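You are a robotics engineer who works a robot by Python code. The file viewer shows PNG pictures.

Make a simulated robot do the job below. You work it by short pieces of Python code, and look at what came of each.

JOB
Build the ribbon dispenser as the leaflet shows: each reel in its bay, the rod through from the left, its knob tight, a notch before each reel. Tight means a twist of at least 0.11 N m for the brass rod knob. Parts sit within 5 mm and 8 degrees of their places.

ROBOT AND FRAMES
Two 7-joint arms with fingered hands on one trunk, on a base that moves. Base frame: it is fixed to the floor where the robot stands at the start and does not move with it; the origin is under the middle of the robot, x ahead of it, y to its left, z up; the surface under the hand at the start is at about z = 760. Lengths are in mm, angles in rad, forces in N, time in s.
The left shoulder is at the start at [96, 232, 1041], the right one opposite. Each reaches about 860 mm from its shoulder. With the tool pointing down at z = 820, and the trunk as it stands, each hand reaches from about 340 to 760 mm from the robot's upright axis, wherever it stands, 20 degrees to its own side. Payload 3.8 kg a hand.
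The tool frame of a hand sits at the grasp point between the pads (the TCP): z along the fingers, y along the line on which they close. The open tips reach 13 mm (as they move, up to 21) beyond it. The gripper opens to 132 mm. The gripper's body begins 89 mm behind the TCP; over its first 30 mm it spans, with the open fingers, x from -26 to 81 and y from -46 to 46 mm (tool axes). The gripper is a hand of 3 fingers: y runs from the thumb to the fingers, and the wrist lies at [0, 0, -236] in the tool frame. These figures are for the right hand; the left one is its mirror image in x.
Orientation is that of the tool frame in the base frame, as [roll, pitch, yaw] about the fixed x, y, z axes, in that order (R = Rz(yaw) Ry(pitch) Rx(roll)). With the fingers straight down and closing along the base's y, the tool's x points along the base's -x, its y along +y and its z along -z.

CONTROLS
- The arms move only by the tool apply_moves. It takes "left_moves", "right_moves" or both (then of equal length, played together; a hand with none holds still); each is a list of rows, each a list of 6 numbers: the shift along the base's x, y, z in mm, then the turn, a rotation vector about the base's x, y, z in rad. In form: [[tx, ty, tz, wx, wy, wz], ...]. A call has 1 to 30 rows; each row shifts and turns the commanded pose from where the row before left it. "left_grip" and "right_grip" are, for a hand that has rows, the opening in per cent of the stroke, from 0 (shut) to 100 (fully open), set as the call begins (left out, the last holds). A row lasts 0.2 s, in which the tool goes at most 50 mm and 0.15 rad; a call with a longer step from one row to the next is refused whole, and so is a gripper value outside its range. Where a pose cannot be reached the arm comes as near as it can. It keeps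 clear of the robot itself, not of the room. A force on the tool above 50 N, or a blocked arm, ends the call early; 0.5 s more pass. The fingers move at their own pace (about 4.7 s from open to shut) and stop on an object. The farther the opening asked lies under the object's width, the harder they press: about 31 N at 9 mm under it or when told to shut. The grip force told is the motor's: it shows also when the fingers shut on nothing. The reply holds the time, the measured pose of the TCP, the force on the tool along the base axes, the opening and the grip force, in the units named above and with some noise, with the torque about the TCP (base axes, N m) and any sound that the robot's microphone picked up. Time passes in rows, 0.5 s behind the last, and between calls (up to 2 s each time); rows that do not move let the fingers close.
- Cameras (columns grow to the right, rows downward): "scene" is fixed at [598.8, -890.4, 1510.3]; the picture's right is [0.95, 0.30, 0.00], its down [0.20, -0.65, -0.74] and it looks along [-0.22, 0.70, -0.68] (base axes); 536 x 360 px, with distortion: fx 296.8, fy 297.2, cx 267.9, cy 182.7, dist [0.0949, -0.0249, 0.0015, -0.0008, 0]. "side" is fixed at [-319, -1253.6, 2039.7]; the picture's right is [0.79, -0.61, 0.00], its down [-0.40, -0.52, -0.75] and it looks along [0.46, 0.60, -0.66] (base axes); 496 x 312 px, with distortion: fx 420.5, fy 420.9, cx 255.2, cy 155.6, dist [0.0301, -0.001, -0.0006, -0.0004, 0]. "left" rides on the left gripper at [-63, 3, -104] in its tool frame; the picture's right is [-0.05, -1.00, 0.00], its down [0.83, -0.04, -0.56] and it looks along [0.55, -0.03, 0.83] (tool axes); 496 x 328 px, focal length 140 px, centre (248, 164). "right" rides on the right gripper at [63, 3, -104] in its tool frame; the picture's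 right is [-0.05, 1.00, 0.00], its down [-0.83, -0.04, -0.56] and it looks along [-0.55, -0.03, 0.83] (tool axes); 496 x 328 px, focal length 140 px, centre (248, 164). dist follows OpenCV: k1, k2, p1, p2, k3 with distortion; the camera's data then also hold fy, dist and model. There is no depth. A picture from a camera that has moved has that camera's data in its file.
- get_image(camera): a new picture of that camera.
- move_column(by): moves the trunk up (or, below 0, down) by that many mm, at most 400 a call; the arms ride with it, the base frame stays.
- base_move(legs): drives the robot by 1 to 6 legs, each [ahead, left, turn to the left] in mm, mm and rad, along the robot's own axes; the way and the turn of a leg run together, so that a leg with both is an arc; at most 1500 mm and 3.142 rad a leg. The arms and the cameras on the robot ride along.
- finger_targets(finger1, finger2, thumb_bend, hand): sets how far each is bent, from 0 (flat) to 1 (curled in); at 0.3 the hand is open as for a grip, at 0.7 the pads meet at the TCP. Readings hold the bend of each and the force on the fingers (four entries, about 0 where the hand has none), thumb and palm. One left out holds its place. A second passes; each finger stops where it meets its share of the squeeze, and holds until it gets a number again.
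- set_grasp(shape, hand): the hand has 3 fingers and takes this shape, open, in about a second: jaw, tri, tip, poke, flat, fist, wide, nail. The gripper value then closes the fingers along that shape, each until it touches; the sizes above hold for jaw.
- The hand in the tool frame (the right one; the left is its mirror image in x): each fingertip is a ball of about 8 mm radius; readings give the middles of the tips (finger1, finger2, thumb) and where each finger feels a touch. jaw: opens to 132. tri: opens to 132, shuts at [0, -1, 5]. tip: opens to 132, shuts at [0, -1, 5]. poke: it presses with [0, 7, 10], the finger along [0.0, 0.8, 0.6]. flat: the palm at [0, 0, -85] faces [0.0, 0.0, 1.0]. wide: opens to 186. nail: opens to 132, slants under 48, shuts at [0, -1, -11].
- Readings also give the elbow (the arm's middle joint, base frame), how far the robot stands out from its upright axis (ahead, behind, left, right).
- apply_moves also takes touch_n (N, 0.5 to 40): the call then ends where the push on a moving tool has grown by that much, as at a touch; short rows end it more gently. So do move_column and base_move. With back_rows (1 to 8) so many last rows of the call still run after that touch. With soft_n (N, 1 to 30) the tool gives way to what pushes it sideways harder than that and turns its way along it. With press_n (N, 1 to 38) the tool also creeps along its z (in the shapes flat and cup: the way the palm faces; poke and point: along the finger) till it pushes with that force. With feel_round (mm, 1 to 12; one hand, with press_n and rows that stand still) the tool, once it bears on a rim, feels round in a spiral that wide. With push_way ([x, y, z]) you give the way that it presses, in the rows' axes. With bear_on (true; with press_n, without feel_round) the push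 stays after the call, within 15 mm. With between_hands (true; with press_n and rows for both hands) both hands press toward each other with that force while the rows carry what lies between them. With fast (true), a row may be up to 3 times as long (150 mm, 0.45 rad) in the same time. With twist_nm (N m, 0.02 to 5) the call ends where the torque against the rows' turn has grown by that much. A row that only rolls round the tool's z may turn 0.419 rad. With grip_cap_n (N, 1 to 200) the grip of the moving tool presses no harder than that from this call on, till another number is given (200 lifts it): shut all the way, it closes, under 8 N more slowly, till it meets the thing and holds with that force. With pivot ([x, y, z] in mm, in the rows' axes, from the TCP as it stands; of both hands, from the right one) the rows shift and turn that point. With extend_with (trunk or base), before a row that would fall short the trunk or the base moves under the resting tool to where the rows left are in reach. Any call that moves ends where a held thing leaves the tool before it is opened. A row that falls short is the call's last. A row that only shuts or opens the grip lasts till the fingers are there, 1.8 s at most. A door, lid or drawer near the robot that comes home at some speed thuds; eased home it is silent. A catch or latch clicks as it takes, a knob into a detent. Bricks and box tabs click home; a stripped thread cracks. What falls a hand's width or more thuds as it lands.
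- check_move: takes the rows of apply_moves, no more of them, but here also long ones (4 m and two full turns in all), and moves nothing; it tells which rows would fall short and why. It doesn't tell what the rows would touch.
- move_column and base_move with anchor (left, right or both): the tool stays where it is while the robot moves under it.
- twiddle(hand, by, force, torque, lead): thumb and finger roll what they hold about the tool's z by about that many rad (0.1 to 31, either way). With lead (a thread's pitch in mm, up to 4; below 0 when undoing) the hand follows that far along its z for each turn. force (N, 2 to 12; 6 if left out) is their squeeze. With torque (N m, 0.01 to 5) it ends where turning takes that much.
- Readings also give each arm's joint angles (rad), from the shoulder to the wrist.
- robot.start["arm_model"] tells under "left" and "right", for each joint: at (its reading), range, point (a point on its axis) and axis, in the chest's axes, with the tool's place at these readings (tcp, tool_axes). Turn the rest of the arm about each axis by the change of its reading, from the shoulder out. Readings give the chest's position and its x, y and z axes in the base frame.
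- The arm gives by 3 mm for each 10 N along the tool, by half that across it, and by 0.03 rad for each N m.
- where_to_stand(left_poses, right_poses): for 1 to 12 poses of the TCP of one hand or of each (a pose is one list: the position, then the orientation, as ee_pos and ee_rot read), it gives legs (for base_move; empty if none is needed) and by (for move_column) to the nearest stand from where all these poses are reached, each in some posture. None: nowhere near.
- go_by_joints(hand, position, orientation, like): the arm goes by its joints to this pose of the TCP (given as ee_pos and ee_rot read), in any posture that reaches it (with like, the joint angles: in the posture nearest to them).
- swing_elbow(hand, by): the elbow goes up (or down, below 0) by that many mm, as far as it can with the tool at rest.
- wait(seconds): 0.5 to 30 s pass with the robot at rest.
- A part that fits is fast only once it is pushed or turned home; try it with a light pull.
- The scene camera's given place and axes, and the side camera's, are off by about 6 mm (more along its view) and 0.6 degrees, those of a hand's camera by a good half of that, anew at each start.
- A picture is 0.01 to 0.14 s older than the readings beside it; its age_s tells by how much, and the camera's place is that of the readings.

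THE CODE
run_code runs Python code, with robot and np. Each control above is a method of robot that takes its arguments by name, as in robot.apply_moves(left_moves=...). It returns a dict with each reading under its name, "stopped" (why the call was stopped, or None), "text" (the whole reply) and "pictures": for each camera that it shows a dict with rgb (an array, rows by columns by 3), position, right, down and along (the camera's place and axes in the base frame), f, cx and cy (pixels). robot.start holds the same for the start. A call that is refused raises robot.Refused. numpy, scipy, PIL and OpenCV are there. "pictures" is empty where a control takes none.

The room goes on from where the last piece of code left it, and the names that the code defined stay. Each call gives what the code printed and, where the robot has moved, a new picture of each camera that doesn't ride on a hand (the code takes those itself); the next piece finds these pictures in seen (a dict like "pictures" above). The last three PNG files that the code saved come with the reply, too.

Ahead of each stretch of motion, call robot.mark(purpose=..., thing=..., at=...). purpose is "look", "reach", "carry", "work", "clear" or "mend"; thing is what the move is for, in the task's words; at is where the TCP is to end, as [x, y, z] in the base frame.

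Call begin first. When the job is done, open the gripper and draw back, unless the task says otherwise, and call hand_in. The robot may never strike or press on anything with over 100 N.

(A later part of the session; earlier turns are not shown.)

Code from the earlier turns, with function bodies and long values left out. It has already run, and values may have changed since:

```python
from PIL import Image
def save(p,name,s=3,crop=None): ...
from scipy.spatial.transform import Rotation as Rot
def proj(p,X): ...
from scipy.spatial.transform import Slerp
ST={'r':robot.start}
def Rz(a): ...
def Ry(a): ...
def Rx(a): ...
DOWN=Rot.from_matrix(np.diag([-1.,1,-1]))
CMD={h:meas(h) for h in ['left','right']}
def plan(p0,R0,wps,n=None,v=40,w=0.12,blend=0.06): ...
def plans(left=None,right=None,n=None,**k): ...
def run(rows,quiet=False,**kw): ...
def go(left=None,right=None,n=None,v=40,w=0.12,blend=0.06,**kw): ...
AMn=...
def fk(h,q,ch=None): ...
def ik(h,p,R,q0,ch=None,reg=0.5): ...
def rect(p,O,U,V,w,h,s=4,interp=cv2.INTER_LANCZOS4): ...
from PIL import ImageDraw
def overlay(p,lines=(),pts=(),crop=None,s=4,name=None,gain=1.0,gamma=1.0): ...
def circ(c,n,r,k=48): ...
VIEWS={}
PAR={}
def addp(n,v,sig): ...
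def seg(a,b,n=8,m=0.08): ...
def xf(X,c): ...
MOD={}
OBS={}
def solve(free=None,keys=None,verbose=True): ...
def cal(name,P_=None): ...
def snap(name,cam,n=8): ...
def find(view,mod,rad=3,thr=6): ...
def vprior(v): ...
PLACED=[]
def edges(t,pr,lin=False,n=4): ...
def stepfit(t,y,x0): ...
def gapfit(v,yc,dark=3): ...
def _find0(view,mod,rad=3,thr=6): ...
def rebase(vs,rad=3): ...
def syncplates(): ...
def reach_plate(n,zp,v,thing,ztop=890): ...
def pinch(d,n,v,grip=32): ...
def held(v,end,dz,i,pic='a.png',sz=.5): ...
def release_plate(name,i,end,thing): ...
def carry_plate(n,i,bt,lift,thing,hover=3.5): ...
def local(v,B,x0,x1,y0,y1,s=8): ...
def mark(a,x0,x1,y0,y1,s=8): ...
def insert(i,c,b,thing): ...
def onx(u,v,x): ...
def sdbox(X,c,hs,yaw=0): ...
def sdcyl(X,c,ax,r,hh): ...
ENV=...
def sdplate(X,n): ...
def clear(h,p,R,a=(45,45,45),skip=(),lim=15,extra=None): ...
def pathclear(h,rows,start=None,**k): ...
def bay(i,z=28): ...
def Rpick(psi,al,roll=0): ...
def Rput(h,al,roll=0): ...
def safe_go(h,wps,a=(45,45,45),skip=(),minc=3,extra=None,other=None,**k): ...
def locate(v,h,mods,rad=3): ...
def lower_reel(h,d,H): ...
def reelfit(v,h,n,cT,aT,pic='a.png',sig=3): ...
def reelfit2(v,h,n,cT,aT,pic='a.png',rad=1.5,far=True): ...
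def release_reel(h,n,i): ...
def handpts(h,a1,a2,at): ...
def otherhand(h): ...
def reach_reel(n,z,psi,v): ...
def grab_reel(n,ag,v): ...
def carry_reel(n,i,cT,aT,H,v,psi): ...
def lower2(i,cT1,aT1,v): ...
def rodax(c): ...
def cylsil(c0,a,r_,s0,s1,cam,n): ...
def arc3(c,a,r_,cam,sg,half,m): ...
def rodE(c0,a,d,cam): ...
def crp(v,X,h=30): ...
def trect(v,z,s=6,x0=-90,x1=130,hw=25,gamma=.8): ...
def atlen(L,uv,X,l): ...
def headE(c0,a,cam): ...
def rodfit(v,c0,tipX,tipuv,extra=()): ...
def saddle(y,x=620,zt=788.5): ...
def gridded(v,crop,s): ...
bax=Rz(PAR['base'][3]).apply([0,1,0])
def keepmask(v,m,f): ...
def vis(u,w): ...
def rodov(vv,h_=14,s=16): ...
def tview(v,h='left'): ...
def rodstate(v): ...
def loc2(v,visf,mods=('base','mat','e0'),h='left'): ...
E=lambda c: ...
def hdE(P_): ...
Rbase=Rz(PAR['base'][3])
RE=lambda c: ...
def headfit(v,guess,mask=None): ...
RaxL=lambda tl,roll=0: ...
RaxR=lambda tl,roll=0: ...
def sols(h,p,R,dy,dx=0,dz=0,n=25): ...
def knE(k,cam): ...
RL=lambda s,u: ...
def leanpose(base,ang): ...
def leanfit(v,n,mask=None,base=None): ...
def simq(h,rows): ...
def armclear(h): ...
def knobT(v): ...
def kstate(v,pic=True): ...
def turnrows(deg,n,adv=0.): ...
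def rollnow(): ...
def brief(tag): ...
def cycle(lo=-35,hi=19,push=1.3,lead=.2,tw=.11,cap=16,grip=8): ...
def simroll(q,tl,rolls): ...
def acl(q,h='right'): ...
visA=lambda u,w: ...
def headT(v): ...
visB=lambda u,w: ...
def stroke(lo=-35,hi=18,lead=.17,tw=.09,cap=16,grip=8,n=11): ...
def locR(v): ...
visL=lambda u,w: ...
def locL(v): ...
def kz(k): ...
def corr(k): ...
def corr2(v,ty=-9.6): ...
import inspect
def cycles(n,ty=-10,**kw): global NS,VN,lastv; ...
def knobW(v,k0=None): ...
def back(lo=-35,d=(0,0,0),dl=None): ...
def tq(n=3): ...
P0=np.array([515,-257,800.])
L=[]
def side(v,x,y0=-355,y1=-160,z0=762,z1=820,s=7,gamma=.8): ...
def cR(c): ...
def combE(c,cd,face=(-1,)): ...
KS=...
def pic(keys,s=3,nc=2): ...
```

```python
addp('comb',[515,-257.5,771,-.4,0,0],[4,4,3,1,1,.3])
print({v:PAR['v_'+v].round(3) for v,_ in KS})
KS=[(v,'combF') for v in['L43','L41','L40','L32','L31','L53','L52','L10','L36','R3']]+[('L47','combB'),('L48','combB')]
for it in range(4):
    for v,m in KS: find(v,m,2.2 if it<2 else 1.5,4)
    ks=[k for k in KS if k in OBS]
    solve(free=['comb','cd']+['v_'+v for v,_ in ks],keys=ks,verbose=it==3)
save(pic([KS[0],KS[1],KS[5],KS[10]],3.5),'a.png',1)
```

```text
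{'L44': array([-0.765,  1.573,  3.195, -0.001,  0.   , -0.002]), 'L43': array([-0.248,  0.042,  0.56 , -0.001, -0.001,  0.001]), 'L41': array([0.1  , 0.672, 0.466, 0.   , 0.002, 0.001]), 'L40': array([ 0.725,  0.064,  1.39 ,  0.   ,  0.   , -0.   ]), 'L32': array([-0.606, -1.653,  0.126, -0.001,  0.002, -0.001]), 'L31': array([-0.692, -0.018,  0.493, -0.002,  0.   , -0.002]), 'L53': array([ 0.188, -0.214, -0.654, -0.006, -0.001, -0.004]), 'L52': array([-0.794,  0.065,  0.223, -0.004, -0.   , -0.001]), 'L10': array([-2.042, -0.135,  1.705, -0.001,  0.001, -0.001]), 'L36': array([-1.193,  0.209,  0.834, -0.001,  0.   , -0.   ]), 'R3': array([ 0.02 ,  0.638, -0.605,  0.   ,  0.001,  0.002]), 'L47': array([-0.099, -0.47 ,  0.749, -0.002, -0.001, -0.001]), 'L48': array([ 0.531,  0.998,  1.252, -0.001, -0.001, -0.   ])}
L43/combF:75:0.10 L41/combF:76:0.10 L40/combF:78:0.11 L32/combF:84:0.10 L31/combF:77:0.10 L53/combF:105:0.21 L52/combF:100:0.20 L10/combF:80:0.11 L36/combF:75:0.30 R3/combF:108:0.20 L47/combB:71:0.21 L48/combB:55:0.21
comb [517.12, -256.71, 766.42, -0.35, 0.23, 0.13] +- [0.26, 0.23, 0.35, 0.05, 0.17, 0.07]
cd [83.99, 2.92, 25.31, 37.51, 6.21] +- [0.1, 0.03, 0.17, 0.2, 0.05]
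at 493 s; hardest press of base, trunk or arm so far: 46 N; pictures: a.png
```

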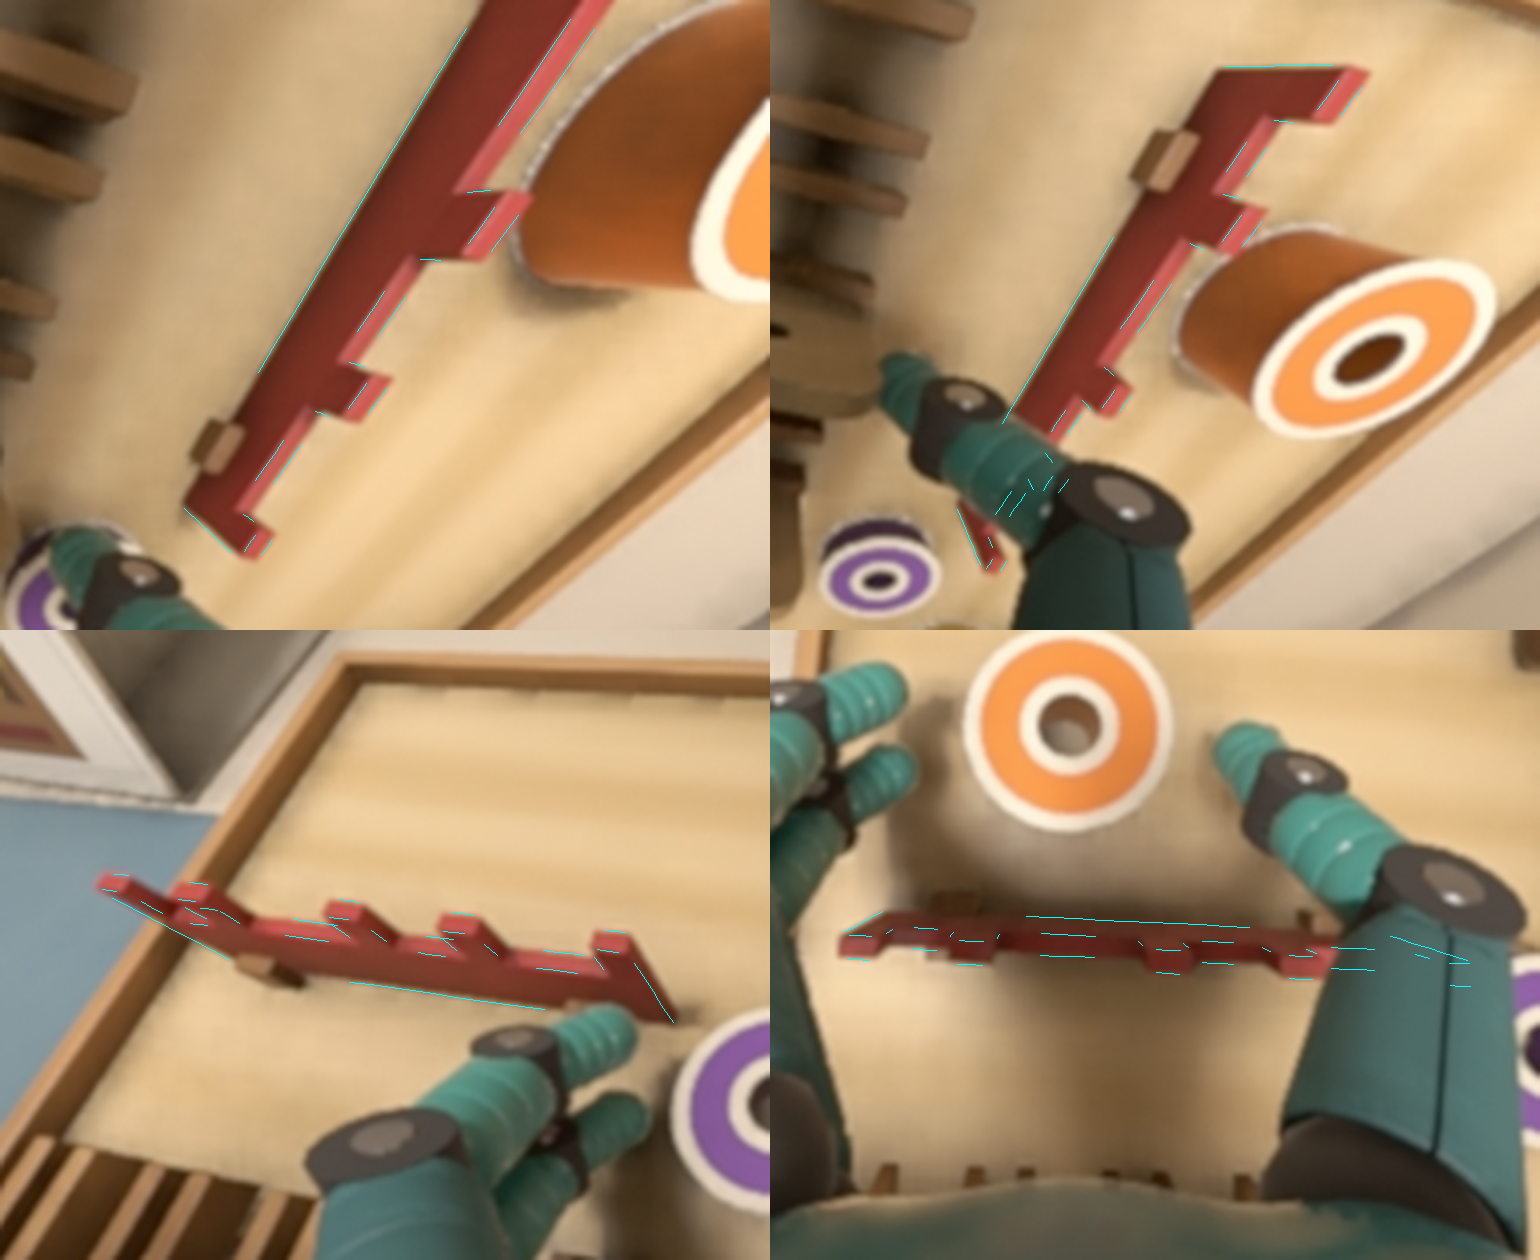

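```python
S=set()
for v in VIEWS:
    r=VIEWS[v].get('r')
    if not r: continue
    for h in('left','right'):
        if h+'_fingertips' in r: S.add((r[h+'_shape'],round(r[h+'_width']/6)*6,h,v))
seen_=set()
for s,w,h,v in sorted(S):
    if (s,w) in seen_: continue
    seen_.add((s,w)); r=VIEWS[v]['r']; print(s,r[h+'_width'],h,v,r[h+'_bend'],r[h+'_fingertips'],r.get(h+'_touch'),r[h+'_finger forces'])
print(PLACED)
```

```text
fingers 7.3 left L78 [0.7, 0.71, 0.69] [[-12.0, 7.6, 5.1], [12.7, 6.3, 4.6], [0.2, -11.4, 4.5]] None [0.1, 0.2, 0.0, 0.0, 0.1, 0.0]
fingers 55.4 left L12 [0.54, 0.48, 0.54] [[-12.3, 33.6, 6.7], [11.7, 44.1, 5.5], [0.3, -36.7, 5.3]] [[-10.5, 27.7, 7.5], None, [-1.5, -29.3, 4.9]] [6.7, 0.1, 0.0, 0.1, 6.5, 0.1]
fingers 68.7 left D56 [0.43, 0.54, 0.56] [[-11.7, 52.1, 4.7], [11.4, 35.5, 5.8], [0.1, -31.0, 4.1]] [None, [10.6, 29.9, 6.3], [0.7, -24.4, 4.0]] [0.1, 12.2, 0.0, 0.0, 12.3, 0.1]
fingers 71.1 left L29 [0.46, 0.49, 0.52] [[-12.0, 47.1, 10.1], [12.2, 42.8, 4.6], [-0.5, -38.9, 4.0]] None [0.0, 0.0, 0.0, 0.0, 0.1, 0.0]
jaw 86.2 left L4 [0.44, 0.44, 0.44] [[-12.3, 51.0, 5.2], [12.3, 51.1, 5.3], [-0.7, -55.3, 3.9]] [[-12.1, 46.0, 4.8], [12.2, 46.0, 4.8], [-0.5, -50.4, 2.3]] [13.7, 13.8, 0.1, 0.0, 25.2, 0.0]
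jaw 87.2 left L5 [0.44, 0.44, 0.43] [[-12.3, 51.0, 6.1], [12.3, 51.1, 5.3], [-0.2, -56.1, 4.3]] [[-12.0, 46.2, 4.8], [12.3, 45.8, 4.7], [-0.5, -50.0, 2.3]] [8.5, 8.4, 0.0, 0.0, 16.8, 0.1]
jaw 111.6 left L6 [0.36, 0.36, 0.36] [[-12.0, 64.3, 4.6], [12.3, 64.2, 4.6], [-0.8, -64.2, 3.6]] None [0.0, 0.0, 0.0, 0.1, 0.0, 0.0]
jaw 131.9 left L0 [0.3, 0.3, 0.3] [[-11.7, 74.5, 4.7], [12.1, 74.3, 4.2], [-0.3, -74.3, 4.3]] None [0.0, 0.0, 0.0, 0.1, 0.1, 0.0]
nail 1.7 left D85 [0.75, 0.75, 0.88] [[-11.3, 8.4, -10.6], [12.5, 8.0, -11.5], [-0.1, -10.9, -12.2]] [[-13.2, 2.3, -5.4], [10.0, 2.0, -6.3], [-2.2, -5.4, -4.9]] [3.1, 2.4, 0.1, 0.0, 5.8, 0.0]
nail 14.4 left D105 [0.72, 0.72, 0.55] [[-11.4, 13.5, -11.9], [12.4, 13.7, -10.3], [0.0, -17.4, -11.5]] [[-8.3, 10.1, -10.3], [7.9, 9.7, -11.2], [-0.1, -11.4, -11.2]] [8.5, 8.7, 0.0, 0.0, 13.5, 0.1]
nail 20.0 left L80 [0.7, 0.7, 0.53] [[-11.6, 18.3, -10.9], [12.1, 17.9, -10.7], [0.3, -18.7, -12.4]] None [0.0, 0.0, 0.1, 0.1, 0.1, 0.0]
nail 26.3 left D98 [0.67, 0.67, 0.51] [[-11.6, 21.1, -11.0], [11.3, 21.0, -11.7], [0.2, -22.0, -12.4]] [None, [17.6, 19.3, -10.9], None] [0.0, 2.0, 0.0, 0.1, 0.0, 0.0]
nail 29.6 left D99 [0.65, 0.65, 0.49] [[-12.6, 23.2, -10.9], [11.4, 24.2, -9.7], [-0.6, -25.0, -12.1]] None [0.0, 0.0, 0.1, 0.0, 0.1, 0.0]
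nail 36.8 left D88 [0.63, 0.63, 0.47] [[-12.2, 26.5, -10.9], [11.7, 26.8, -10.4], [-0.1, -27.2, -12.1]] None [0.0, 0.0, 0.0, 0.0, 0.1, 0.0]
nail 48.6 left L94 [0.59, 0.59, 0.42] [[-12.3, 31.3, -11.9], [12.0, 32.4, -9.6], [-0.6, -33.2, -12.2]] None [0.0, 0.0, 0.1, 0.0, 0.1, 0.0]
nail 131.6 left L79 [0.31, 0.3, 0.31] [[-11.7, 72.8, 6.1], [12.1, 73.4, 5.6], [0.4, -73.8, 4.4]] None [0.0, 0.0, 0.0, 0.0, 0.1, 0.0]
tip 0.0 left D74 [0.71, 0.71, 0.71] [[-11.9, 5.8, 4.2], [11.7, 4.7, 5.0], [-0.3, -6.0, 3.5]] None [0.0, 0.0, 0.1, 0.0, 0.0, 0.0]
tip 4.1 left L70 [0.71, 0.71, 0.68] [[-11.5, 6.7, 3.9], [12.3, 6.7, 3.7], [0.1, -8.9, 2.0]] [[-11.7, 2.2, 7.3], [12.3, 2.7, 7.5], [-0.3, -5.5, 6.8]] [6.5, 6.4, 0.0, 0.1, 15.0, 0.0]
tip 14.7 left L72 [0.66, 0.66, 0.65] [[-11.7, 15.5, 4.9], [11.6, 14.7, 4.6], [1.1, -15.4, 3.8]] None [0.0, 0.1, 0.0, 0.0, 0.0, 0.0]
tip 16.6 left L24 [0.65, 0.65, 0.65] [[-12.2, 16.6, 4.7], [12.3, 16.0, 5.5], [-0.4, -16.7, 3.6]] [[-8.3, 14.8, 13.8], None, None] [1.2, 0.0, 0.0, 0.0, 0.0, 0.0]
tip 22.8 left L69 [0.63, 0.63, 0.63] [[-11.6, 18.9, 4.9], [11.0, 18.7, 5.5], [0.2, -20.2, 4.2]] None [0.1, 0.1, 0.0, 0.0, 0.1, 0.0]
tip 35.8 right D99 [0.59, 0.59, 0.59] [[11.4, 25.8, 4.9], [-11.5, 25.5, 5.0], [0.7, -26.5, 3.8]] None [0.0, 0.1, 0.0, 0.1, 0.1, 0.0]
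tip 44.9 left L33 [0.52, 0.62, 0.57] [[-11.3, 36.6, 6.4], [11.3, 22.2, 4.0], [-0.4, -31.8, 3.6]] [[-10.8, 32.0, 6.2], None, [-1.2, -24.9, 4.1]] [8.9, 0.1, 0.1, 0.0, 8.9, 0.0]
tip 46.8 left L11 [0.52, 0.6, 0.56] [[-12.4, 37.1, 6.3], [12.2, 24.7, 5.6], [0.0, -33.0, 5.1]] [[-10.3, 31.5, 5.4], None, [-0.8, -25.8, 5.2]] [5.4, 0.0, 0.1, 0.0, 5.1, 0.0]
tip 71.5 left L10 [0.49, 0.49, 0.49] [[-11.6, 43.0, 4.6], [11.9, 42.3, 5.5], [0.1, -45.1, 3.8]] None [0.1, 0.0, 0.0, 0.1, 0.1, 0.0]
tip 75.2 left L35 [0.47, 0.48, 0.48] [[-12.3, 45.4, 5.7], [12.1, 45.1, 5.2], [0.2, -46.2, 3.8]] None [0.1, 0.0, 0.0, 0.0, 0.0, 0.0]
tip 84.6 left L61 [0.44, 0.45, 0.44] [[-12.0, 51.5, 5.1], [12.4, 48.9, 4.7], [-0.3, -49.4, 4.6]] None [0.0, 0.0, 0.0, 0.0, 0.1, 0.1]
tip 132.0 left L8 [0.3, 0.3, 0.3] [[-11.7, 74.0, 5.0], [12.3, 73.8, 5.4], [0.0, -75.3, 3.5]] None [0.0, 0.0, 0.0, 0.0, 0.0, 0.0]
['e0', 'e4', 'd1', 'd2', 'd3']
at 493 s; hardest press of base, trunk or arm so far: 46 N; pictures: none, as the robot has not moved
```

```python
cd=PAR['cd']; cb=PAR['comb'].copy(); cb[2]=766.6; Rc=cR(cb)
# ball centres in comb frame
Fc=np.array([0,PAR['slots'][2]+cd[4]+6.3,cd[3]-2.2]); Tc=np.array([0,-cd[0]-6.6,cd[3]-5.5])
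dist=np.linalg.norm(Fc-Tc); aa=np.sqrt(dist**2-12**2-1.2**2)/2
Ft=np.array([-12,aa-.5,5.0]); Tt=np.array([0.2,-aa-.5,3.8])
def frame(a,up):
    a=a/np.linalg.norm(a); b=np.array(up,float); b=b-a*(a@b); b/=np.linalg.norm(b); return np.c_[a,b,np.cross(a,b)]
Rct=Rot.from_matrix(frame(Fc-Tc,[0,0,1])@frame(Ft-Tt,[0,0,-1]).T)  # tool in comb frame
pct=(Fc+Tc)/2-Rct.apply((Ft+Tt)/2)
pG=cb[:3]+Rc.apply(pct); RG=Rc*Rct; print(aa,pG,np.degrees((RG*DOWN.inv()).as_rotvec()))
SC=xf(np.array([[PAR['slotd'][3],0,0]]),PAR['base'])[0]; print(SC)
pS=SC+[0,0,-14.5]+Rbase.apply(pct); RS=Rbase*Rct
print('seated',pS,clear('right',pS,RS,a=(aa-8,aa,aa)),clear('right',pS,RS,a=(aa+6,aa+6,aa+6)))
pr,Rr=CMD['right']; pl,Rl=CMD['left']
Rmid=Slerp([0,1],Rot.concatenate([Rr,RG]))
WR=[(pr-bax*24+[0,0,5],Rmid(.02)),(pr-bax*70+[8,0,55],Rmid(.2)),(pG+[0,30,75],Rmid(.92)),(pG+[0,0,22],RG)]
pLp=np.array([404,224,830.]); RLp=RaxL(30,0)
WL=[(pl+[0,10,14],RaxL(6,3)),(pl+[-8,34,28],RaxL(18,2)),(pLp,RLp)]
rows=plans(right=WR,v=35,w=.115); n=len(rows['right_moves']); print(n)
rl=plan(*CMD['left'],WL,n=12); rows['left_moves']=rl+[[0]*6]*(n-12)
print(pathclear('right',rows,a=(30,30,30),skip=('knob','rod')),pathclear('right',rows,a=(62,62,62),skip=('knob','rod')))
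print(pathclear('left',rows,a=(30,30,30),skip=('knob','rod')))
for h in('right','left'):
    q=np.array(ST['r'][h+'_joint angles']); p,R=CMD[h]; o=[]
    for i,row in enumerate(rows[h+'_moves']):
        p=p+row[:3]; R=Rot.from_rotvec(row[3:])*R; q,e=ik(h,p,R,q,reg=.5); o.append(acl(q,h))
    print(h,o); simq(h,rows)
    if h=='right': qR=q
print(robot.check_move(**rows)['text'])
# the carry afterwards
rw=plan(pG,RG,[(pG+[0,0,50],RG),(pS+[-5,-150,65],RS),(pS+[-3,0,45],RS),(pS,RS)]); p,R=pG,RG; q=qR
for i,row in enumerate(rw):
    p=p+row[:3]; R=Rot.from_rotvec(row[3:])*R; q,e=ik('right',p,R,q,reg=.5)
    if i%3==2: print(q.round(2),fk('right',q)[2][3].round(),round(e,1))
print(AMn['right']['rg'].round(2).tolist())
```

```text
50.94479715431556 [ 511.109 -296.471  804.577] [2.651 0.062 6.468]
[407.318 101.093 783.387]
seated [402.548  61.229 806.929] {'board': 6.5, 'yellow': 14.8, 'orange': 7.0, 'e4': 7.6, 'd2': 8.8} {'board': 6.4, 'orange': 7.6, 'e4': 9.2, 'd2': 13.1}
25
{'rimL': (12.8, 0), 'comb': (3.5, 24), 'board': (-0.5, 0), 'yellow': (10.5, 0), 'e4': (0.8, 0)} {'table': (14.3, 0), 'rimL': (12.8, 0), 'comb': (8.3, 24), 'board': (6.4, 0)}
{'board': (5.7, 0), 'purple': (-4.1, 0), 'e0': (-8.2, 0), 'd1': (12.9, 0)}
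right [12.1, 11.8, 14.2, 23.4, 42.7, 68.0, 91.8, 112.9, 131.8, 149.7, 166.8, 183.0, 198.1, 211.8, 224.2, 235.2, 244.6, 252.5, 257.9, 258.2, 250.2, 237.9, 226.6, 219.2, 216.7]
3 [ 2.19  0.77 -2.17  1.66  1.01  0.77  2.23] [ 392. -448. 1075.] 0.0
7 [ 2.46  0.77 -2.38  1.54  0.65  0.98  2.38] [ 376. -434. 1154.] 0.0
11 [ 2.6   0.73 -2.51  1.42  0.36  1.14  2.31] [ 363. -415. 1191.] 0.0
15 [ 2.72  0.73 -2.57  1.42  0.06  1.16  2.16] [ 345. -409. 1224.] 0.0
19 [ 2.83  0.79 -2.57  1.56 -0.33  1.02  2.08] [ 321. -425. 1253.] 0.0
23 [ 2.81  0.85 -2.57  1.74 -0.66  0.82  2.13] [ 321. -445. 1248.] 0.0
24 [ 2.81  0.85 -2.57  1.75 -0.68  0.81  2.13] [ 321. -446. 1247.] 0.0
left [5.6, 15.5, 29.4, 41.3, 52.9, 64.2, 74.3, 83.1, 91.6, 100.3, 105.8, 107.6, 107.6, 107.6, 107.6, 107.6, 107.6, 107.6, 107.6, 107.6, 107.6, 107.6, 107.6, 107.6, 107.6]
3 [ 0.67  0.94  0.34  1.32 -0.92  1.81 -2.92] [157. 344. 832.] 0.0
7 [ 0.6   1.04  0.38  1.43 -0.99  1.81 -2.9 ] [141. 367. 857.] 0.0
11 [ 0.49  1.08  0.45  1.58 -1.05  1.78 -2.88] [115. 379. 866.] 0.0
15 [ 0.49  1.08  0.45  1.58 -1.05  1.78 -2.88] [115. 379. 866.] 0.0
19 [ 0.49  1.08  0.45  1.58 -1.05  1.78 -2.88] [115. 379. 866.] 0.0
23 [ 0.49  1.08  0.45  1.58 -1.05  1.78 -2.88] [115. 379. 866.] 0.0
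24 [ 0.49  1.08  0.45  1.58 -1.05  1.78 -2.88] [115. 379. 866.] 0.0
every row is in reach
left fingertips at the last pose, as now bent (base frame): [[418.0, 229.0, 846.0], [417.0, 240.0, 825.0], [388.0, 235.0, 836.0]]
right fingertips at the last pose, as now bent (base frame): [[497.0, -282.0, 824.0], [521.0, -279.0, 823.0], [512.0, -313.0, 822.0]]
[ 2.85  0.85 -2.55  1.76 -0.67  0.84  2.16] [ 313. -443. 1257.] 0.0
[ 2.94  0.68 -2.45  1.84 -0.6   0.8   2.34] [ 300. -384. 1282.] 0.0
[ 2.97  0.49 -2.27  1.8  -0.56  0.81  2.55] [ 292. -317. 1283.] 0.0
[ 2.89  0.21 -2.16  1.46 -0.49  0.92  2.61] [ 293. -232. 1242.] 0.0
[ 2.79  0.04 -2.17  1.26 -0.49  0.93  2.62] [ 298. -189. 1194.] 0.0
[[-1.15, 2.97], [-0.4, 2.57], [-2.57, 2.57], [0.03, 2.51], [-2.86, 2.86], [-2.01, 2.01], [-3.0, 3.0]]
at 493 s; hardest press of base, trunk or arm so far: 46 N; pictures: scene, side
```

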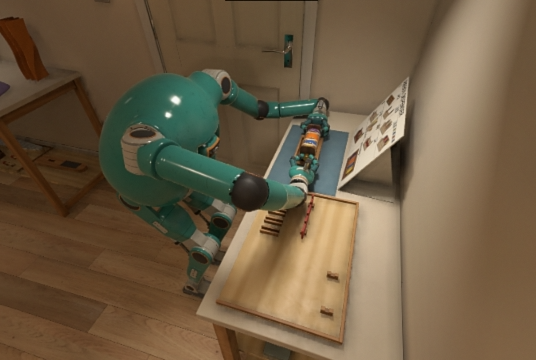

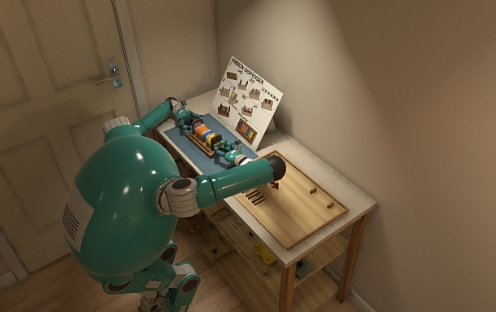

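```python
Rmid=Slerp([0,1],Rot.concatenate([RaxR(7,5),RG]))
WR=[(pr-bax*24+[0,0,5],Rmid(0)),(pr-bax*70+[8,0,55],Rmid(.2)),(pG+[0,30,75],Rmid(.92)),(pG+[0,0,22],RG)]
rows=plans(right=WR,v=35,w=.115); n=len(rows['right_moves'])
rows['left_moves']=[[0]*6]*2+rl+[[0]*6]*(n-12); rows['right_moves']=[[0]*6]*2+rows['right_moves']
print(n,np.abs(np.linalg.norm(np.array(rows['right_moves'])[:,3:],axis=1)).max())
p,R=CMD['right']
for i,row in enumerate(rows['right_moves'][:9]):
    p=p+row[:3]; R=Rot.from_rotvec(row[3:])*R; a_=17+2.8*(i+2); print(i,clear('right',p,R,a=(a_,)*3,skip=('knob','rod')))
t=robot.check_move(**rows)['text']; print(t)
if t.startswith('every') and n<=28:
    robot.mark(purpose='reach',thing='red notched comb',at=[float(x) for x in pG])
    r=run(rows,right_grip=80,left_grip=33)
    snap('RC1','right',8); snap('LC1','left',8); snap('SC1','scene',8)
    save(np.hstack([overlay(cal('RC1'),MOD['combF'](PAR),s=2,crop=(48,0,448,328),gamma=.8),overlay(cal('LC1'),MOD['base'](PAR),s=2,crop=(48,0,448,328),gamma=.7)]),'a.png',1)
```

```text
26 0.11178503874894496
0 {'rimL': 12.1, 'comb': 13.5, 'board': 0.5, 'yellow': 7.9, 'e4': -1.8}
1 {'rimL': 12.1, 'comb': 13.5, 'board': -0.2, 'yellow': 8.3, 'e4': -0.7}
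2 {'rimL': 12.8, 'comb': 13.8, 'board': 0.1, 'yellow': 10.4, 'e4': 0.6}
3 {'comb': 14.9, 'board': 2.4, 'yellow': 14.7, 'e4': 4.9}
4 {'board': 6.6, 'e4': 11.6}
5 {'board': 13.3}
6 {}
7 {}
8 {}
every row is in reach
left fingertips at the last pose, as now bent (base frame): [[418.0, 229.0, 846.0], [417.0, 240.0, 825.0], [388.0, 235.0, 836.0]]
right fingertips at the last pose, as now bent (base frame): [[497.0, -282.0, 824.0], [520.0, -278.0, 823.0], [512.0, -313.0, 822.0]]
t 501.0 stopped: None
  right [510.8, -295.2, 826.3] [3.094, -0.001, -3.035] F [1.0, 0.4, 0.5] T [-0.01, 0.02, -0.01] w 108.4 g 0.0 ff [0.0, 0.0, 0.1, 0.0, 0.1, 0.0] cmd [511.1, -296.5, 826.6]
  left [403.9, 224.7, 829.3] [-3.13, 1.043, 1.613] F [-0.1, -0.1, -0.6] T [-0.02, 0.03, -0.01] w 41.4 g 0.0 ff [0.0, 0.0, 0.0, 0.0, 0.1, 0.0] cmd [404.0, 224.0, 830.0]
  > hardest press of base, trunk or arm so far: 46 N
at 501 s; hardest press of base, trunk or arm so far: 46 N; pictures: scene, side, a.png
```

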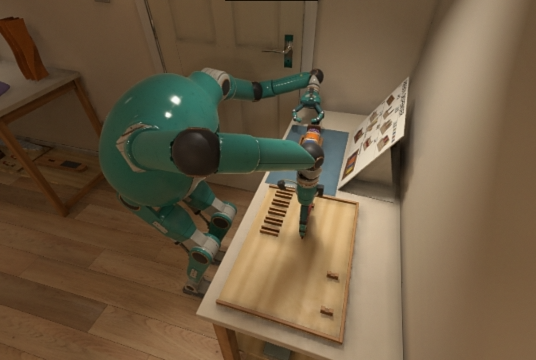

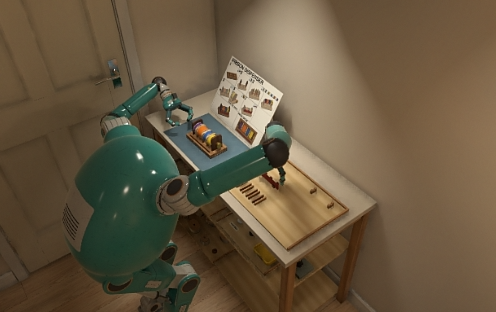

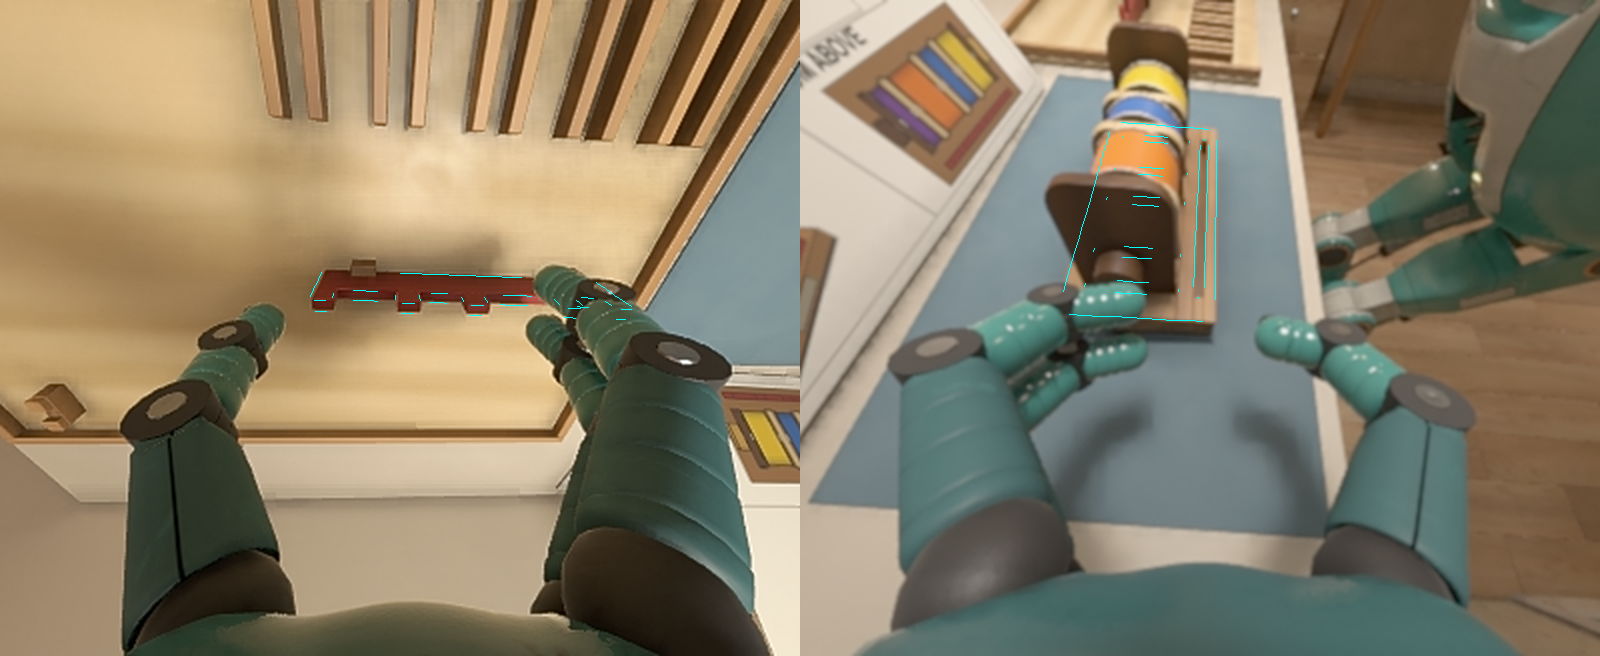

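```python
print(ST['r']['right_joint angles'],ST['r']['right_fingertips'])
PAR['comb']=cb.copy()
tR,RR_=loc2('RC1',lambda u,w:u>0,mods=('combF',),h='right')
print('tips in comb frame',Rc.inv().apply(tR+RR_.apply(ST['r']['right_fingertips'])-cb[:3]))
tL,RL_=loc2('LC1',lambda u,w:u>0,mods=('mat','base'),h='left')
for n_ in PLACED: print(n_,leanfit('LC1',n_))
c=cal('RC1'); T_=[circ(tR+RR_.apply(f),tR+RR_.apply(f)-c['position'],7.6) for f in ST['r']['right_fingertips']]
save(np.vstack([overlay(c,MOD['combF'](PAR)+T_,s=7,crop=(160,115,360,185),gamma=.8),overlay(cal('LC1'),MOD['base'](PAR),s=7,crop=(120,45,320,175),gamma=.7)]),'a.png',1)
```

```text
[2.545, 1.068, -2.112, 1.756, -1.086, 1.066, 2.402] [[12.3, 61.2, 5.3], [-12.4, 61.6, 4.9], [0.1, -62.4, 3.5]]
RC1/combF:69:0.11
[ 510.898 -296.28   827.661] -read [ 0.098 -1.08   1.361] -cmd [-0.211  0.191  1.084] [ 0.119  0.11  -0.367]
tips in comb frame [[ -25.334   20.139   58.592]
 [  -0.835   23.294   59.097]
 [   0.69  -101.257   54.768]]
LC1/mat:76:0.10 LC1/base:50:0.10
[404.103 224.639 828.527] -read [ 0.203 -0.061 -0.773] -cmd [ 0.103  0.639 -1.473] [0.165 0.406 0.128]
LC1/ln:59:0.31
ln [-3.07, -0.24] +- [0.11, 0.12]
e0 [-3.068 -0.242]
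LC1/ln:47:0.20
ln [1.08, -0.01] +- [0.28, 0.16]
e4 [ 1.084 -0.007]
LC1/ln:20:0.40
ln [1.1, -0.07] +- [0.71, 0.18]
d1 [ 1.098 -0.066]
LC1/ln:60:0.35
ln [-0.26, -0.22] +- [0.23, 0.16]
d2 [-0.258 -0.217]
LC1/ln:47:0.43
ln [-0.3, -0.74] +- [0.29, 0.19]
d3 [-0.298 -0.744]
at 501 s; hardest press of base, trunk or arm so far: 46 N; pictures: a.png
```

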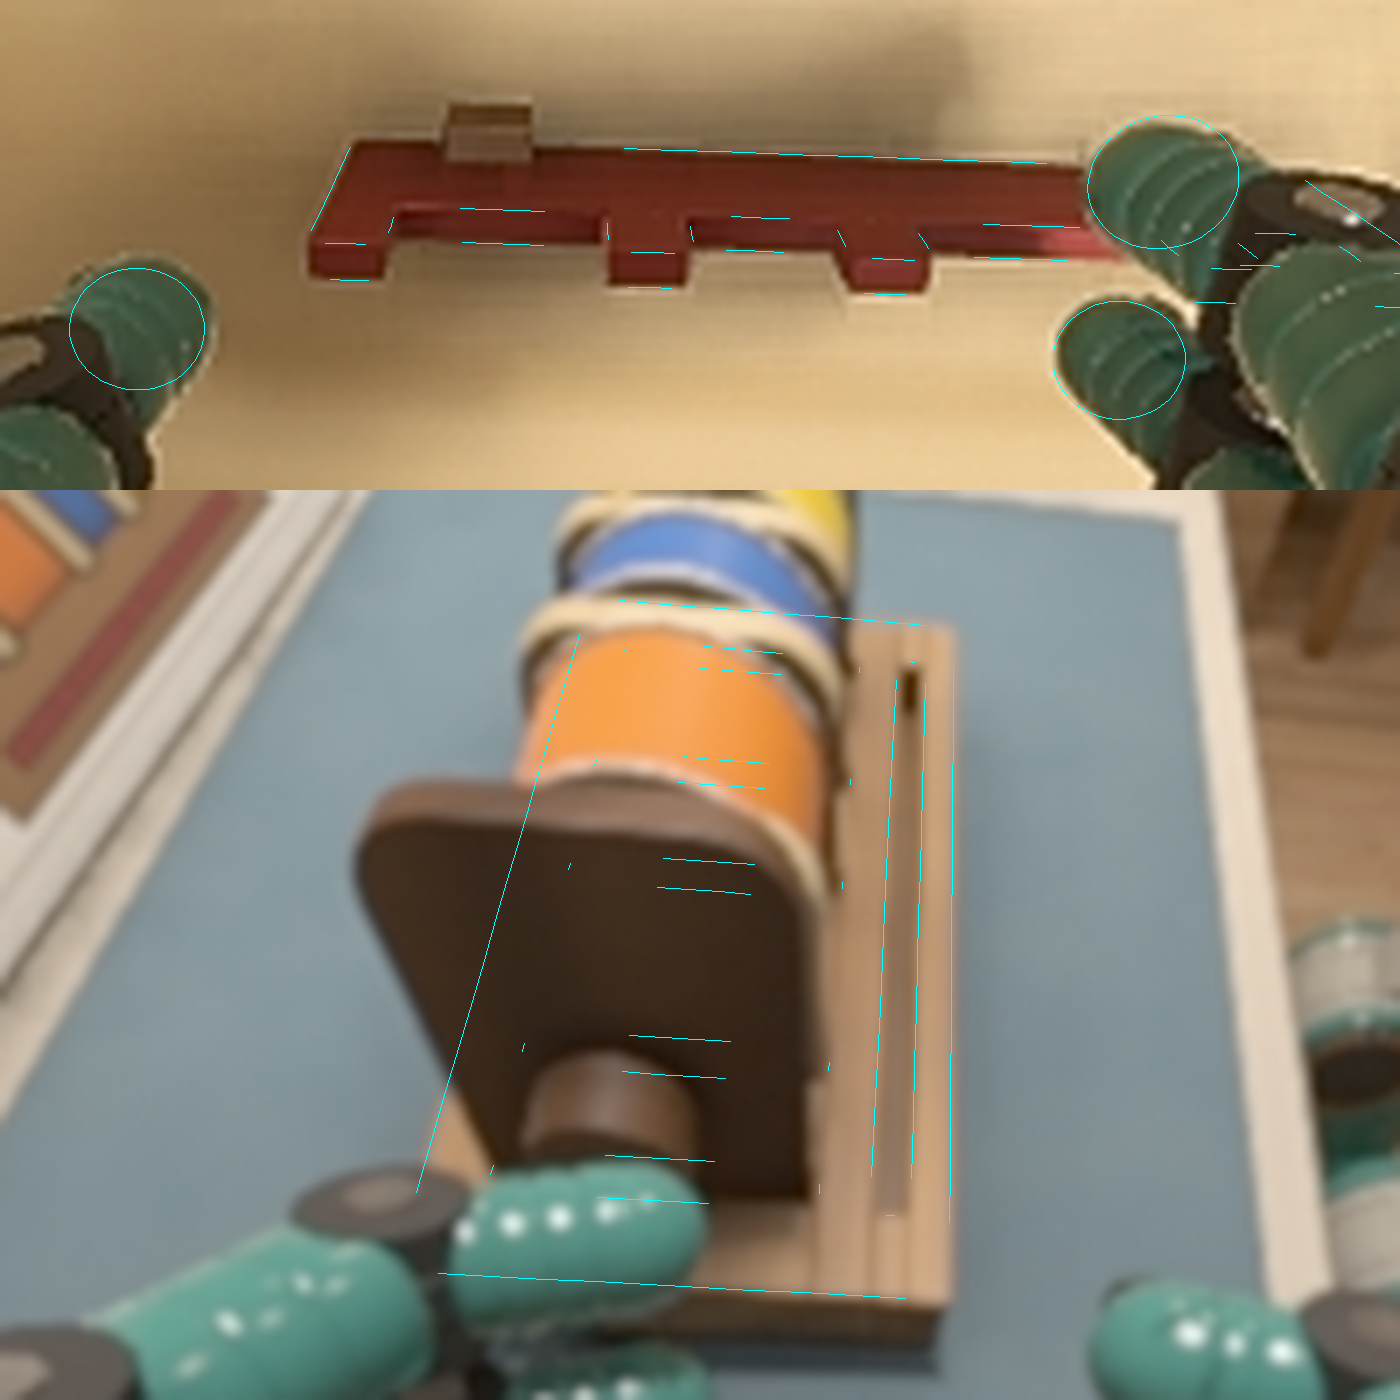

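```python
CMD['right']=(tR,RR_)
r=go(right=[(pG+[0,0,.2],RG)],n=6,right_grip=74,touch_n=3)
snap('RC2','right',8)
tR,RR_=loc2('RC2',lambda u,w:u>0,mods=('combF',),h='right')
print('tips in comb frame',Rc.inv().apply(tR+RR_.apply(ST['r']['right_fingertips'])-cb[:3]),r.get('right_touch'))
c=cal('RC2'); T_=[circ(tR+RR_.apply(f),tR+RR_.apply(f)-c['position'],7.6) for f in ST['r']['right_fingertips']]
save(overlay(c,MOD['combF'](PAR)+T_,s=7,crop=(160,125,360,195),gamma=.8),'a.png',1)
```

```text
t 502.5 stopped: None
  right [509.6, -295.7, 804.9] [3.094, -0.002, -3.035] F [0.3, 0.3, 1.6] T [0.05, -0.01, 0.0] w 97.4 g 0.0 ff [0.0, 0.9, 0.0, 0.0, 0.1, 0.0] cmd [511.1, -296.5, 804.8]
  > right_touch: [-, [-12.9, 59.9, 14.5], -]
  > hardest press of base, trunk or arm so far: 46 N
RC2/combF:61:0.21
[ 509.845 -296.333  805.458] -read [ 0.245 -0.633  0.558] -cmd [-1.265  0.138  0.681] [-0.028  0.067 -0.18 ]
tips in comb frame [[-26.157  15.36   36.317]
 [ -1.916  17.269  36.575]
 [ -0.411 -97.525  31.691]] [None, [-12.9, 59.9, 14.5], None]
at 503 s; hardest press of base, trunk or arm so far: 46 N; pictures: scene, side, a.png
```

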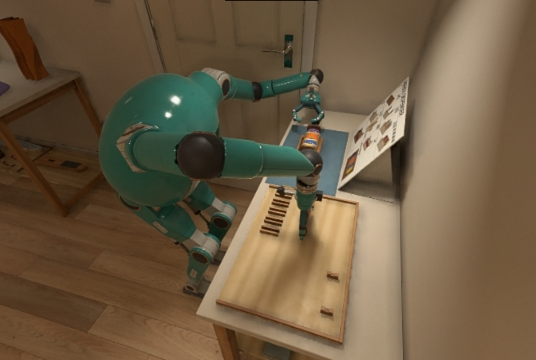

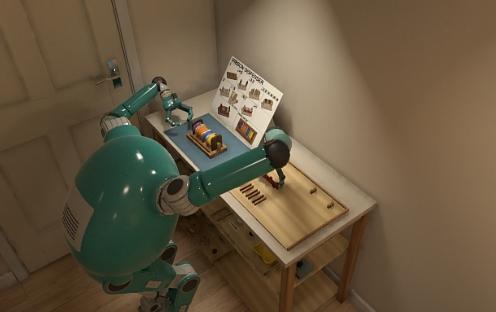

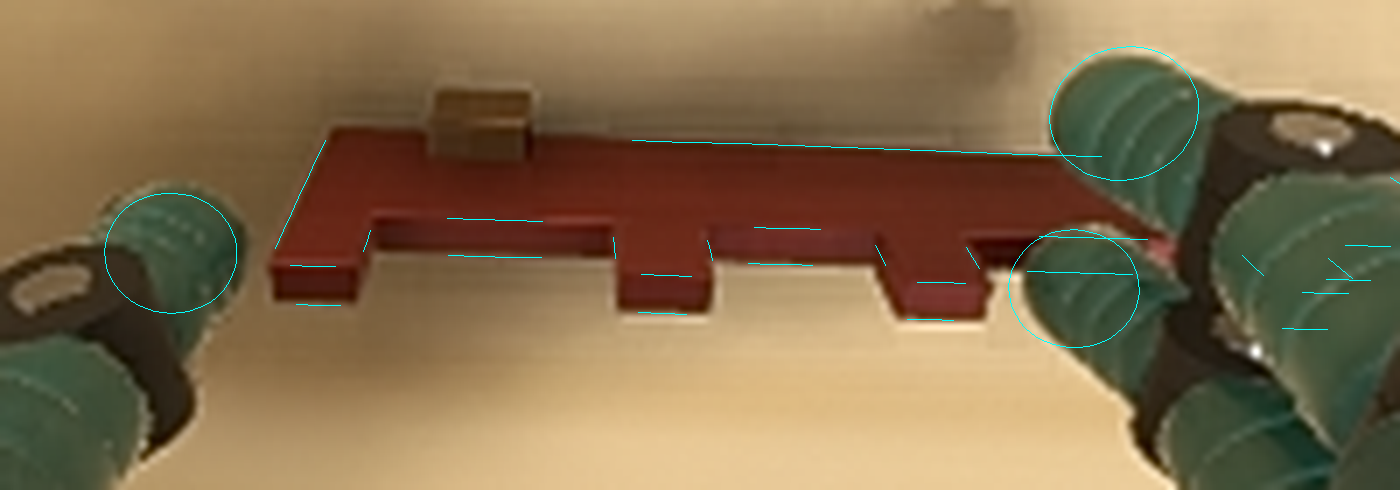

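```python
CMD['right']=(tR,RR_)
r=run({'right_moves':[[.9,0,.15,0,0,0]]+[[0]*6]*4},right_grip=58,grip_cap_n=12)
snap('RC3','right',8)
tR,RR_=loc2('RC3',lambda u,w:u>0,mods=('combF',),h='right')
print('tips in comb frame',Rc.inv().apply(tR+RR_.apply(ST['r']['right_fingertips'])-cb[:3]),r.get('right_touch'),r['right_fingertips'],r.get('right_mean force'))
c=cal('RC3'); T_=[circ(tR+RR_.apply(f),tR+RR_.apply(f)-c['position'],7.6) for f in ST['r']['right_fingertips']]
save(overlay(c,MOD['combF'](PAR)+T_,s=7,crop=(160,125,360,195),gamma=.8),'a.png',1)
```

```text
t 505.1 stopped: None
  right [510.0, -295.7, 805.3] [3.099, 0.004, -3.026] F [-0.5, 0.5, 1.9] T [0.09, -0.02, 0.03] w 77.7 g 3.3 ff [0.0, 6.2, 0.1, 0.0, 2.9, 0.0] cmd [510.7, -296.3, 805.6]
  > left_mean force: [-0.15, 0.0, 0.14]
  > right_mean force: [-0.33, -0.33, 2.42]
  > right_touch: [-, [-10.5, 48.8, 8.0], [-0.8, -40.6, 4.9]]
  > hardest press of base, trunk or arm so far: 46 N
RC3/combF:32:0.30
[ 510.269 -293.524  805.94 ] -read [0.269 2.176 0.64 ] -cmd [-0.476  2.809  0.332] [-0.165 -0.198  0.319]
tips in comb frame [[-23.704   4.631  36.632]
 [ -1.171  16.458  36.76 ]
 [ -0.736 -84.268  33.08 ]] [None, [-10.5, 48.8, 8.0], [-0.8, -40.6, 4.9]] [[11.8, 43.0, 4.4], [-12.0, 52.0, 4.8], [-0.2, -48.1, 4.4]] [-0.33, -0.33, 2.42]
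at 505 s; hardest press of base, trunk or arm so far: 46 N; pictures: scene, side, a.png
```

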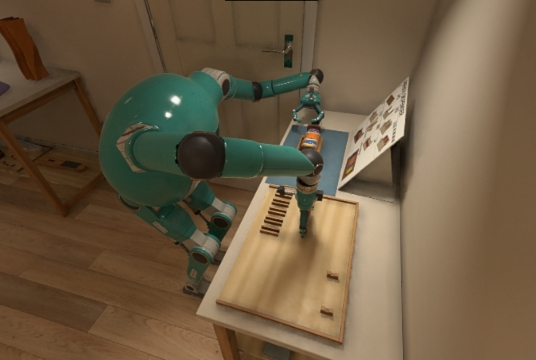

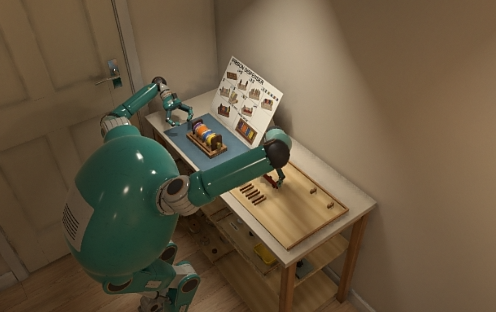

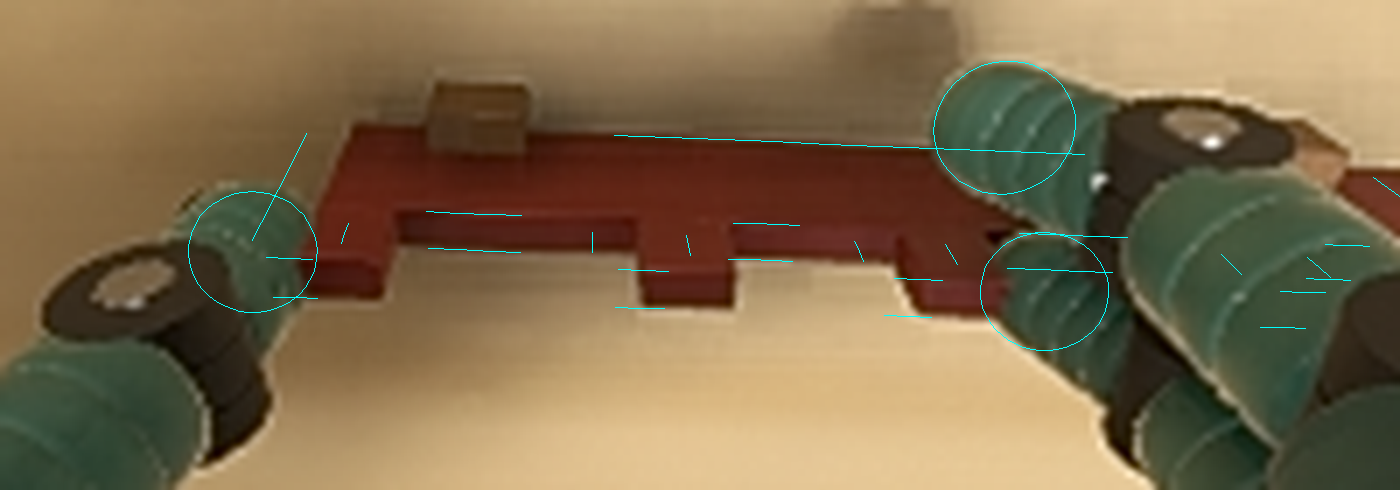

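```python
r=run({'right_moves':[[0,0,.3,0,0,0]]+[[0]*6]*2},right_grip=46,grip_cap_n=10)
print(r.get('right_touch'),r['right_fingertips'])
snap('RC4','right',8)
CMD['right']=(np.array([510.7,-296.3,805.9]),CMD['right'][1])
# comb pose in the tool frame
def combT(P_,key='cT'):
    x=P_[key]; Rt=Rct.inv()*cR([0,0,0,x[3],x[4],x[5]]); piv=(Fc+Tc)/2
    return (Ft+Tt)/2+Rct.inv().apply(x[:3])-Rt.apply(piv),Rt
def McT(P_):
    o,Rt=combT(P_); return [Rt.apply(e)+o for e in combE(np.zeros(6),P_['cd'])]
MOD['cT']=McT
def fitcT(v,x0,sig=(1,2,.6,1,3,1),pic_=True):
    c=tview(v,'right'); addp('cT',x0,sig)
    for it in range(4): find('T'+v,'cT',2.2 if it<2 else 1.5,4); solve(free=['cT'],keys=[('T'+v,'cT')],verbose=it==3)
    if pic_: save(overlay(c,McT(PAR),s=6,crop=(160,125,400,200),gamma=.8),'a.png',1)
    return PAR['cT'].copy()
cT=fitcT('RC4',[0,3,-.5,0,0,0])
```

```text
t 505.9 stopped: None
  right [509.7, -297.3, 804.0] [3.099, 0.004, -3.026] F [0.2, -0.7, -0.8] T [0.03, 0.0, -0.02] w 74.3 g 9.7 ff [0.0, 9.7, 0.0, 0.0, 8.7, 0.0] cmd [510.7, -296.3, 805.9]
  > left_mean force: [-0.15, 0.1, 0.48]
  > right_mean force: [0.32, -0.49, 1.07]
  > right_touch: [-, [-11.3, 47.5, 5.6], [-0.7, -39.9, 4.4]]
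  > hardest press of base, trunk or arm so far: 46 N
[None, [-11.3, 47.5, 5.6], [-0.7, -39.9, 4.4]] [[11.9, 37.5, 5.1], [-11.3, 53.1, 5.5], [0.1, -47.0, 3.8]]
TRC4/cT:46:0.22
cT [0.68, 3.33, -0.83, 0.23, 0.33, 0.77] +- [0.32, 0.19, 0.46, 0.38, 0.57, 0.52]
at 506 s; hardest press of base, trunk or arm so far: 46 N; pictures: scene, side, a.png
```

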